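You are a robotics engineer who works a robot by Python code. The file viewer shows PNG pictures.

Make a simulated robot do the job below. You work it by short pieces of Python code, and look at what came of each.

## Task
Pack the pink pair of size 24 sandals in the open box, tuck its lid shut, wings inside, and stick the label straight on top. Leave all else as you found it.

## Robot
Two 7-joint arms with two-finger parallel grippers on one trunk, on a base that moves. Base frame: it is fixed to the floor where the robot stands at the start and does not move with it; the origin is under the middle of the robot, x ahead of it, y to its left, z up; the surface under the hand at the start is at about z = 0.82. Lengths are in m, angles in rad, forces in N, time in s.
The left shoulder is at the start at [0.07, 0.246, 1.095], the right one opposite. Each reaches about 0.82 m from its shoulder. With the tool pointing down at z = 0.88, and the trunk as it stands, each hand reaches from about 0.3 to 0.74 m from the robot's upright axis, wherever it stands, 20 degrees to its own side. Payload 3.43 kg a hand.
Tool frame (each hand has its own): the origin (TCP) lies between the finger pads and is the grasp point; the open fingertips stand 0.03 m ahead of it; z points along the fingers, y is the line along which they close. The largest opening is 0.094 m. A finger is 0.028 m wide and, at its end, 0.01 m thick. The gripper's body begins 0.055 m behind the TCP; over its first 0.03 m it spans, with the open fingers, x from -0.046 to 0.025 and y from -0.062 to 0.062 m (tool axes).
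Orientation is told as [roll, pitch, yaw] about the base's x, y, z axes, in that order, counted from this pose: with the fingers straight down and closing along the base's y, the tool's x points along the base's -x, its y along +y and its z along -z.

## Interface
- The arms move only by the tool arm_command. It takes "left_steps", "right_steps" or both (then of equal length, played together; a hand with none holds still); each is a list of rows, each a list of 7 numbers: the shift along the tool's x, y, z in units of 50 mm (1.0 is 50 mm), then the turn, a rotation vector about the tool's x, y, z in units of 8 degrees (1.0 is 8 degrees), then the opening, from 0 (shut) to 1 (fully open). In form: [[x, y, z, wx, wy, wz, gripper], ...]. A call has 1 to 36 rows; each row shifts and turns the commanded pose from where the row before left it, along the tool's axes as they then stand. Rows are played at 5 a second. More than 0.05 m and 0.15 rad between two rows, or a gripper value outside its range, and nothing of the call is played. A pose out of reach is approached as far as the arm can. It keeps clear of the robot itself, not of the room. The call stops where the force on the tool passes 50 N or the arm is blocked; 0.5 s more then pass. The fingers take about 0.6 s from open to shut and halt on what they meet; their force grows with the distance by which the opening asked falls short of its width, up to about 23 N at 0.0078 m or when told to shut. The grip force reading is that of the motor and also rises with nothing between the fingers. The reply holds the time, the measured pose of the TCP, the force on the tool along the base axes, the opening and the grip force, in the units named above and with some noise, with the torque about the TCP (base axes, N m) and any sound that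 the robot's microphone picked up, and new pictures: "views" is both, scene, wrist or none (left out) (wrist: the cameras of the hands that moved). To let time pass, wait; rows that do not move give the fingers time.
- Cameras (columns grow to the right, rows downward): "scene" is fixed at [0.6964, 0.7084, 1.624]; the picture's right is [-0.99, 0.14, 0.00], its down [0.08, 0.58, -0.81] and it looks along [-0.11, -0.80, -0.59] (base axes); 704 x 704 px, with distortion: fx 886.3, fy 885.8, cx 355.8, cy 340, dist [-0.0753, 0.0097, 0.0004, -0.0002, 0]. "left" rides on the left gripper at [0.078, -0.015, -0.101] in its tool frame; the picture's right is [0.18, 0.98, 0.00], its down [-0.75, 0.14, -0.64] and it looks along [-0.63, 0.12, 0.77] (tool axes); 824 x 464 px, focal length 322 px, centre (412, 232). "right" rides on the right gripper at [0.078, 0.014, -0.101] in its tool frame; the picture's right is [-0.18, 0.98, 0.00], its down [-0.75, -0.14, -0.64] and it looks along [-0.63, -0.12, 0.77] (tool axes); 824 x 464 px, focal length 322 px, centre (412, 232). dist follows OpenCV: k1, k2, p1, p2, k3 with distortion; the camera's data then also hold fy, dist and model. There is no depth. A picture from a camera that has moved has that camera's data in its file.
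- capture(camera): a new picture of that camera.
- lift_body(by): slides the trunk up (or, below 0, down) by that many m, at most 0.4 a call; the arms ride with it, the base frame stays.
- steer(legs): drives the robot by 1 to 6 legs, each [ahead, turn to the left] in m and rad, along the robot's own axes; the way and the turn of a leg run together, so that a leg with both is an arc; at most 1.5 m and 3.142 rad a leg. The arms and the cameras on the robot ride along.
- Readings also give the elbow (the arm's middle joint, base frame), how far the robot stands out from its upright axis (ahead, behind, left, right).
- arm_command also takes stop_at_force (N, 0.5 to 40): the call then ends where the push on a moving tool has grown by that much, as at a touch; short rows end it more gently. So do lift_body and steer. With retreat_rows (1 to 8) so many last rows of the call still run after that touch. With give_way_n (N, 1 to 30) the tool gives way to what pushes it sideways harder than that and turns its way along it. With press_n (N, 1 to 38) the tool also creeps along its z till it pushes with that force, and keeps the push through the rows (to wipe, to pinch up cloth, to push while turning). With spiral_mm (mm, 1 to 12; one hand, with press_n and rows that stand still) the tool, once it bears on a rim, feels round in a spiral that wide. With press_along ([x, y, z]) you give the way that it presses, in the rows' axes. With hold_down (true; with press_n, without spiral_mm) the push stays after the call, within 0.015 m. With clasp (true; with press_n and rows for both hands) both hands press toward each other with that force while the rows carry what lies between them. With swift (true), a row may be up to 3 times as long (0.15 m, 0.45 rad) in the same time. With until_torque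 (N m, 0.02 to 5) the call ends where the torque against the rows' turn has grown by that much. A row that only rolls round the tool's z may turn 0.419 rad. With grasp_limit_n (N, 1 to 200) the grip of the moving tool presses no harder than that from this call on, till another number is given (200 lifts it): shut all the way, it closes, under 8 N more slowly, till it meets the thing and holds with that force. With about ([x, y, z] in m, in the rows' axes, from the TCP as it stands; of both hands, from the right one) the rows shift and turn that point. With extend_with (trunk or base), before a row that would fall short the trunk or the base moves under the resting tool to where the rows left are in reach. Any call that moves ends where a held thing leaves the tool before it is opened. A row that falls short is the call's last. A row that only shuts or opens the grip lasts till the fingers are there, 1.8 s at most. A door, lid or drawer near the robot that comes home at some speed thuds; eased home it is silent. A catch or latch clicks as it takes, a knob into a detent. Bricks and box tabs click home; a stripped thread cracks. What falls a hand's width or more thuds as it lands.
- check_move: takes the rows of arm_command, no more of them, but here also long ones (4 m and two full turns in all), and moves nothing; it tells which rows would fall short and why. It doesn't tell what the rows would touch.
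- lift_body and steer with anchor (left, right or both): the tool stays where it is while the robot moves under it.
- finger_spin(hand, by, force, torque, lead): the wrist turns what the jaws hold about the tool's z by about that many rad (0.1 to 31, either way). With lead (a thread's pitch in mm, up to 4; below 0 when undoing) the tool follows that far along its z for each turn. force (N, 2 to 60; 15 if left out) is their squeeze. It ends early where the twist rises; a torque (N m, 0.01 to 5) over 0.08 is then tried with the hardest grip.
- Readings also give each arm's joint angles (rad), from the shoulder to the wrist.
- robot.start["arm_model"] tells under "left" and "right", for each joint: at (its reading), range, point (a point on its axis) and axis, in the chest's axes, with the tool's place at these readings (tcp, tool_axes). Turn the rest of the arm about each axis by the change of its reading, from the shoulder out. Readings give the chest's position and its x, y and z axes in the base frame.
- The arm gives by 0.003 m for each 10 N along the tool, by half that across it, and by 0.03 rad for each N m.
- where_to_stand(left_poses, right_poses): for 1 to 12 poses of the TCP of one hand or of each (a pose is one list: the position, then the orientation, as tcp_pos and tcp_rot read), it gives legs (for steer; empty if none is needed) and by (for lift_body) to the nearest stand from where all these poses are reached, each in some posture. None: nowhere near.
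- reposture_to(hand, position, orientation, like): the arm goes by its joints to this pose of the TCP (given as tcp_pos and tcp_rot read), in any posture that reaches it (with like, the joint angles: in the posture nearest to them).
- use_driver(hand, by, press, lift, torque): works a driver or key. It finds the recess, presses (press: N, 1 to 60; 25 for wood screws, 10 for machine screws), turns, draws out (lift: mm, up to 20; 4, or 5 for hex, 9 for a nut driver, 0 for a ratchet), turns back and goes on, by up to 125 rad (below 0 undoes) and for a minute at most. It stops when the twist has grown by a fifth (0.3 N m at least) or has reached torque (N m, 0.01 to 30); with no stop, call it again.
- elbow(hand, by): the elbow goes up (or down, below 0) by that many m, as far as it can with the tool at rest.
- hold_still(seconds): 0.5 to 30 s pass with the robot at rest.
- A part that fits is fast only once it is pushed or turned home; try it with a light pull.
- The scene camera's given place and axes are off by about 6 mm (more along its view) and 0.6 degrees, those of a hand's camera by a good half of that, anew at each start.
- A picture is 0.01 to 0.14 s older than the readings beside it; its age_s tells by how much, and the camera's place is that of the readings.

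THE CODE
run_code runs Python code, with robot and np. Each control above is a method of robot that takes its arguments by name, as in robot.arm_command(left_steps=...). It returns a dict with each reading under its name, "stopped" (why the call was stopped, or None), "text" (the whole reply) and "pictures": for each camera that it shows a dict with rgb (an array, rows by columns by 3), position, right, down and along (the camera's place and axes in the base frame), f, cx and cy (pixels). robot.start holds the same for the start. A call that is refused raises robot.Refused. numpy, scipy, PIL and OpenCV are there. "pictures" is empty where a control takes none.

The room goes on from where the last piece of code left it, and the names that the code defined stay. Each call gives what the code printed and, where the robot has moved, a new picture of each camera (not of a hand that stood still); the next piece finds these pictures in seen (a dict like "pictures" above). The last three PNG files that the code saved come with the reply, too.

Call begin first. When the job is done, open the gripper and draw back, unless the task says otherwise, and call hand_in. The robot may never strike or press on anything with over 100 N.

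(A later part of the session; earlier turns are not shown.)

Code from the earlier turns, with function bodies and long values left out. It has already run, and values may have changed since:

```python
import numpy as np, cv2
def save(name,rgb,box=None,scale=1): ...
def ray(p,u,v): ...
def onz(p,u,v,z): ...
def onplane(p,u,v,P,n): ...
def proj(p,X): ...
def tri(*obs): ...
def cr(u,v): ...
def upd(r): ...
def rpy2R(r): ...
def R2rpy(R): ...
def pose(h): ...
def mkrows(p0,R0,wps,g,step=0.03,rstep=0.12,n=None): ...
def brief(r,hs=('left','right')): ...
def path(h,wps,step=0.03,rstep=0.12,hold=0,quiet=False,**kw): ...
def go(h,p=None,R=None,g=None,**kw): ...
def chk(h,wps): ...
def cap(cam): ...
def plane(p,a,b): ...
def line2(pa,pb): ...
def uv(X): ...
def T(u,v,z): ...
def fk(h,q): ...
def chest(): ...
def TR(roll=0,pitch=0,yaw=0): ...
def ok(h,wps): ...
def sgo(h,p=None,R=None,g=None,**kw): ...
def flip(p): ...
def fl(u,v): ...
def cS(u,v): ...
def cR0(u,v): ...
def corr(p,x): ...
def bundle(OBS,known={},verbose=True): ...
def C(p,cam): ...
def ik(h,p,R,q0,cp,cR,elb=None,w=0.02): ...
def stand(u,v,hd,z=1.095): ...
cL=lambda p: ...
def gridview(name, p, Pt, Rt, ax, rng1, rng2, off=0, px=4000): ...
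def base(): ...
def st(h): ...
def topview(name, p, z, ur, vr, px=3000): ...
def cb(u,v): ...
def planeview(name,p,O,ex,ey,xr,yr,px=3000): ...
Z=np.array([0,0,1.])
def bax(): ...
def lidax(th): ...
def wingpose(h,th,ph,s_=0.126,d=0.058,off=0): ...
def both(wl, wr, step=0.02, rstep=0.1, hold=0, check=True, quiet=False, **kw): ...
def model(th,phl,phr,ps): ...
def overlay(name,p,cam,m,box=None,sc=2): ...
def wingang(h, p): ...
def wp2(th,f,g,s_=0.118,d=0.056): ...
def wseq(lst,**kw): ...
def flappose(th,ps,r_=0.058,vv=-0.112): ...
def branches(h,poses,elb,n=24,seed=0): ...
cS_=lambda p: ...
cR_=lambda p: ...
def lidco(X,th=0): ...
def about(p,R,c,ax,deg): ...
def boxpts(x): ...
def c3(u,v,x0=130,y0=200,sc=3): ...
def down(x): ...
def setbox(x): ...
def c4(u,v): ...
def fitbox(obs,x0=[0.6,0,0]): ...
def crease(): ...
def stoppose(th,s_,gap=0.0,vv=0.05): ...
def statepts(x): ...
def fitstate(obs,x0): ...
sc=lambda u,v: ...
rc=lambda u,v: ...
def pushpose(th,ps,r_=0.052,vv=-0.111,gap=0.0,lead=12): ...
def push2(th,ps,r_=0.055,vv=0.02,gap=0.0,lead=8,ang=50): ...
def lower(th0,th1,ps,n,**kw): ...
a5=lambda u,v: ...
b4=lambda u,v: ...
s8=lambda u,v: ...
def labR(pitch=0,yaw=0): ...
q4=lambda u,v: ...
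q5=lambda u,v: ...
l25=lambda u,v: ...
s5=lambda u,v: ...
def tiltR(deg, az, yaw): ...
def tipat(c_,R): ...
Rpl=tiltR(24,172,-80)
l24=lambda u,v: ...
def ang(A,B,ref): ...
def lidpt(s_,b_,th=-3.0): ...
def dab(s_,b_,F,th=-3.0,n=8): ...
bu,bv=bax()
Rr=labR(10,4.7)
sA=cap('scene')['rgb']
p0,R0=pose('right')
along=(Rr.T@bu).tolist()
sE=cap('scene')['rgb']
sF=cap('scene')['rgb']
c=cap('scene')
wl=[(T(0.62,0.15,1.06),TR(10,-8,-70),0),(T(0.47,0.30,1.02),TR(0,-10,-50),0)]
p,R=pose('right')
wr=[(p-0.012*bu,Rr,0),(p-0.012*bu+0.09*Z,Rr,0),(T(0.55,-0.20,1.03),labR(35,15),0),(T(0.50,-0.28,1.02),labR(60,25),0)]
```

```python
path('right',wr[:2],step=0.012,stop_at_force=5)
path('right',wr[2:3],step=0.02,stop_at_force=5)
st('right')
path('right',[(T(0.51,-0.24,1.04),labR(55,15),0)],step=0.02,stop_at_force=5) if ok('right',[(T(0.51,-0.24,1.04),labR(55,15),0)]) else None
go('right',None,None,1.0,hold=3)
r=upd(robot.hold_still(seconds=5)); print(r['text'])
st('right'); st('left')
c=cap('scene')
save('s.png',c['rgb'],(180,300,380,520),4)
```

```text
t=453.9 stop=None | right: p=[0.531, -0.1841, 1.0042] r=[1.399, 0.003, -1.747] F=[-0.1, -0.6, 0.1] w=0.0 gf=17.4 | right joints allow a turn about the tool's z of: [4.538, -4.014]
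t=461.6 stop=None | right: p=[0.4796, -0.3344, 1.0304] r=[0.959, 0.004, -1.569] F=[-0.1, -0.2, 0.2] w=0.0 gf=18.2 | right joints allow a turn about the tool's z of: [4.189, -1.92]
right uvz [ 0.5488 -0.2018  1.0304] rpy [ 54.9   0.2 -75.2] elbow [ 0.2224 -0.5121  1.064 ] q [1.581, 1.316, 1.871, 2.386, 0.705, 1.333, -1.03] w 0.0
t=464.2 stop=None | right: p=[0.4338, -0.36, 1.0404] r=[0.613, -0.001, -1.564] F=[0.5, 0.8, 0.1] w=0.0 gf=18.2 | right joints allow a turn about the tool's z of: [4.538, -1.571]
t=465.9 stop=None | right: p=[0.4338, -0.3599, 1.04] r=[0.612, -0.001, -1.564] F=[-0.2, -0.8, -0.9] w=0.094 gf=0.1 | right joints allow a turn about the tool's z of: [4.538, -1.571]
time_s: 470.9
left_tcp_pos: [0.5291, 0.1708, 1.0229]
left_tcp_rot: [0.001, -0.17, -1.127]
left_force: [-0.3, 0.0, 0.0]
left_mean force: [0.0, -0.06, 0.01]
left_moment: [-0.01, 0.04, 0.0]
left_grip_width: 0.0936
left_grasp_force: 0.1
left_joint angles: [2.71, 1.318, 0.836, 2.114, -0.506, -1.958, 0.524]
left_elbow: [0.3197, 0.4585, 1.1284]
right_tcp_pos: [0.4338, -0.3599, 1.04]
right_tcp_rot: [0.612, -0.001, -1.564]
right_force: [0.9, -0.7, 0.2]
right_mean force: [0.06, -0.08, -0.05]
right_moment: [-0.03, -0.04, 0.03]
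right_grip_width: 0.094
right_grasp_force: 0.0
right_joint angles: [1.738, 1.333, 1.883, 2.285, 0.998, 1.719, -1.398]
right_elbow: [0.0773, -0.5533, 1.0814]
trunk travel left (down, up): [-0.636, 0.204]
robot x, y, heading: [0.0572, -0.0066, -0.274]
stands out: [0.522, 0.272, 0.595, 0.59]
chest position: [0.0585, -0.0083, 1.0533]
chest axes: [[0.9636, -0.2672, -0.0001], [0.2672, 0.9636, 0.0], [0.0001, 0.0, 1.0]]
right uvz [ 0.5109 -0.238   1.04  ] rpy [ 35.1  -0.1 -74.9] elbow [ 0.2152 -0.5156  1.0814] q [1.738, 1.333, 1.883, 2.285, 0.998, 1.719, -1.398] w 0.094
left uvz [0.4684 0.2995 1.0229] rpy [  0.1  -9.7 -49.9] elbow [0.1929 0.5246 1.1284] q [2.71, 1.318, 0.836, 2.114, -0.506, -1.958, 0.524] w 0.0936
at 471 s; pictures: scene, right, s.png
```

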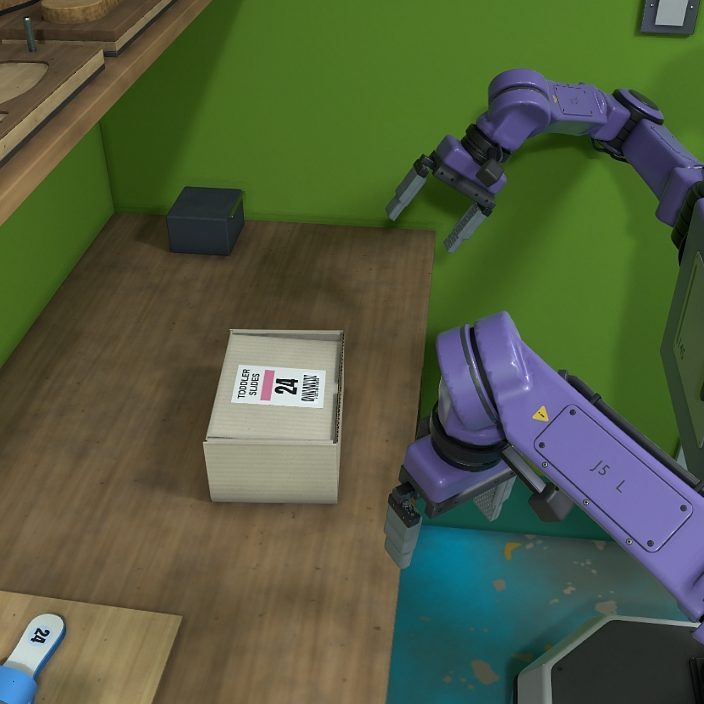

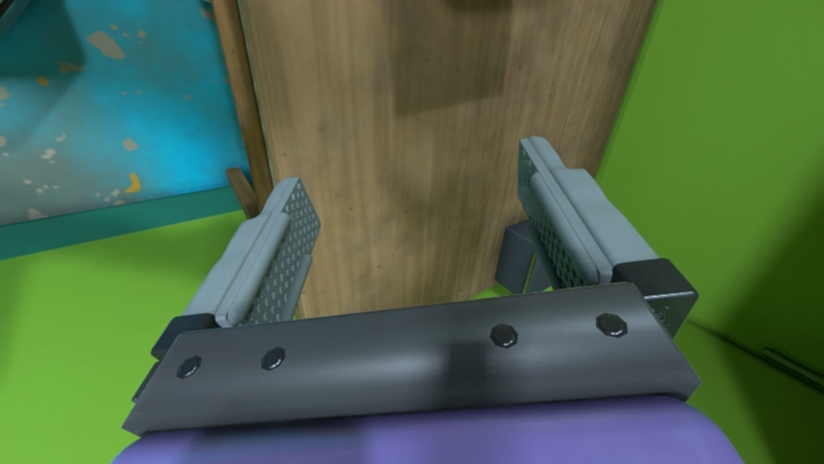

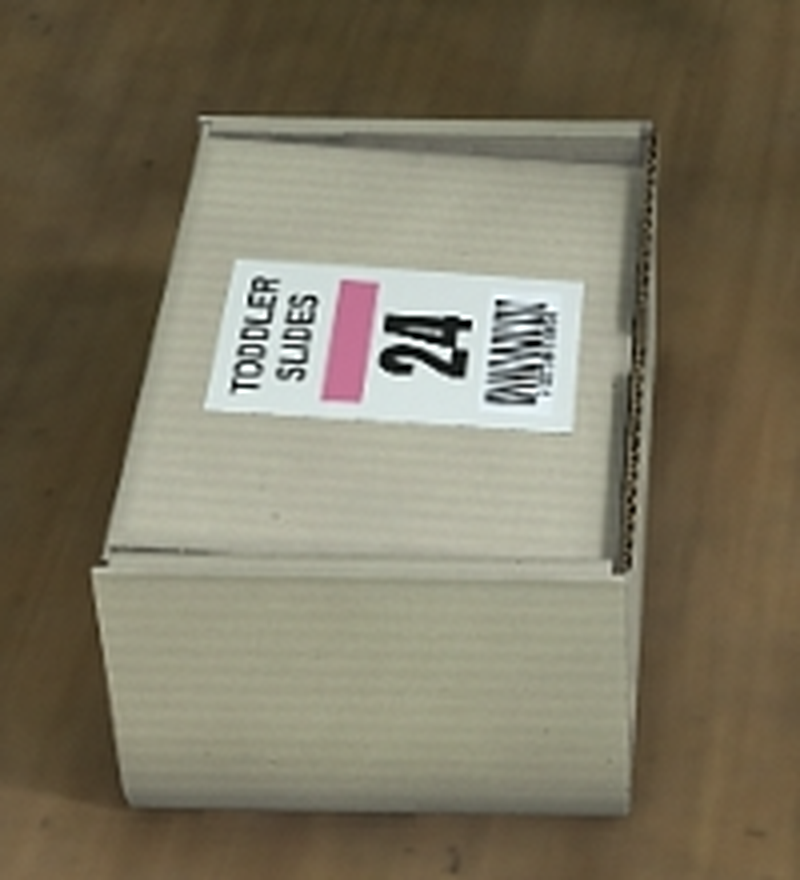

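Request:
hand_in()

```text
Handed in.
```

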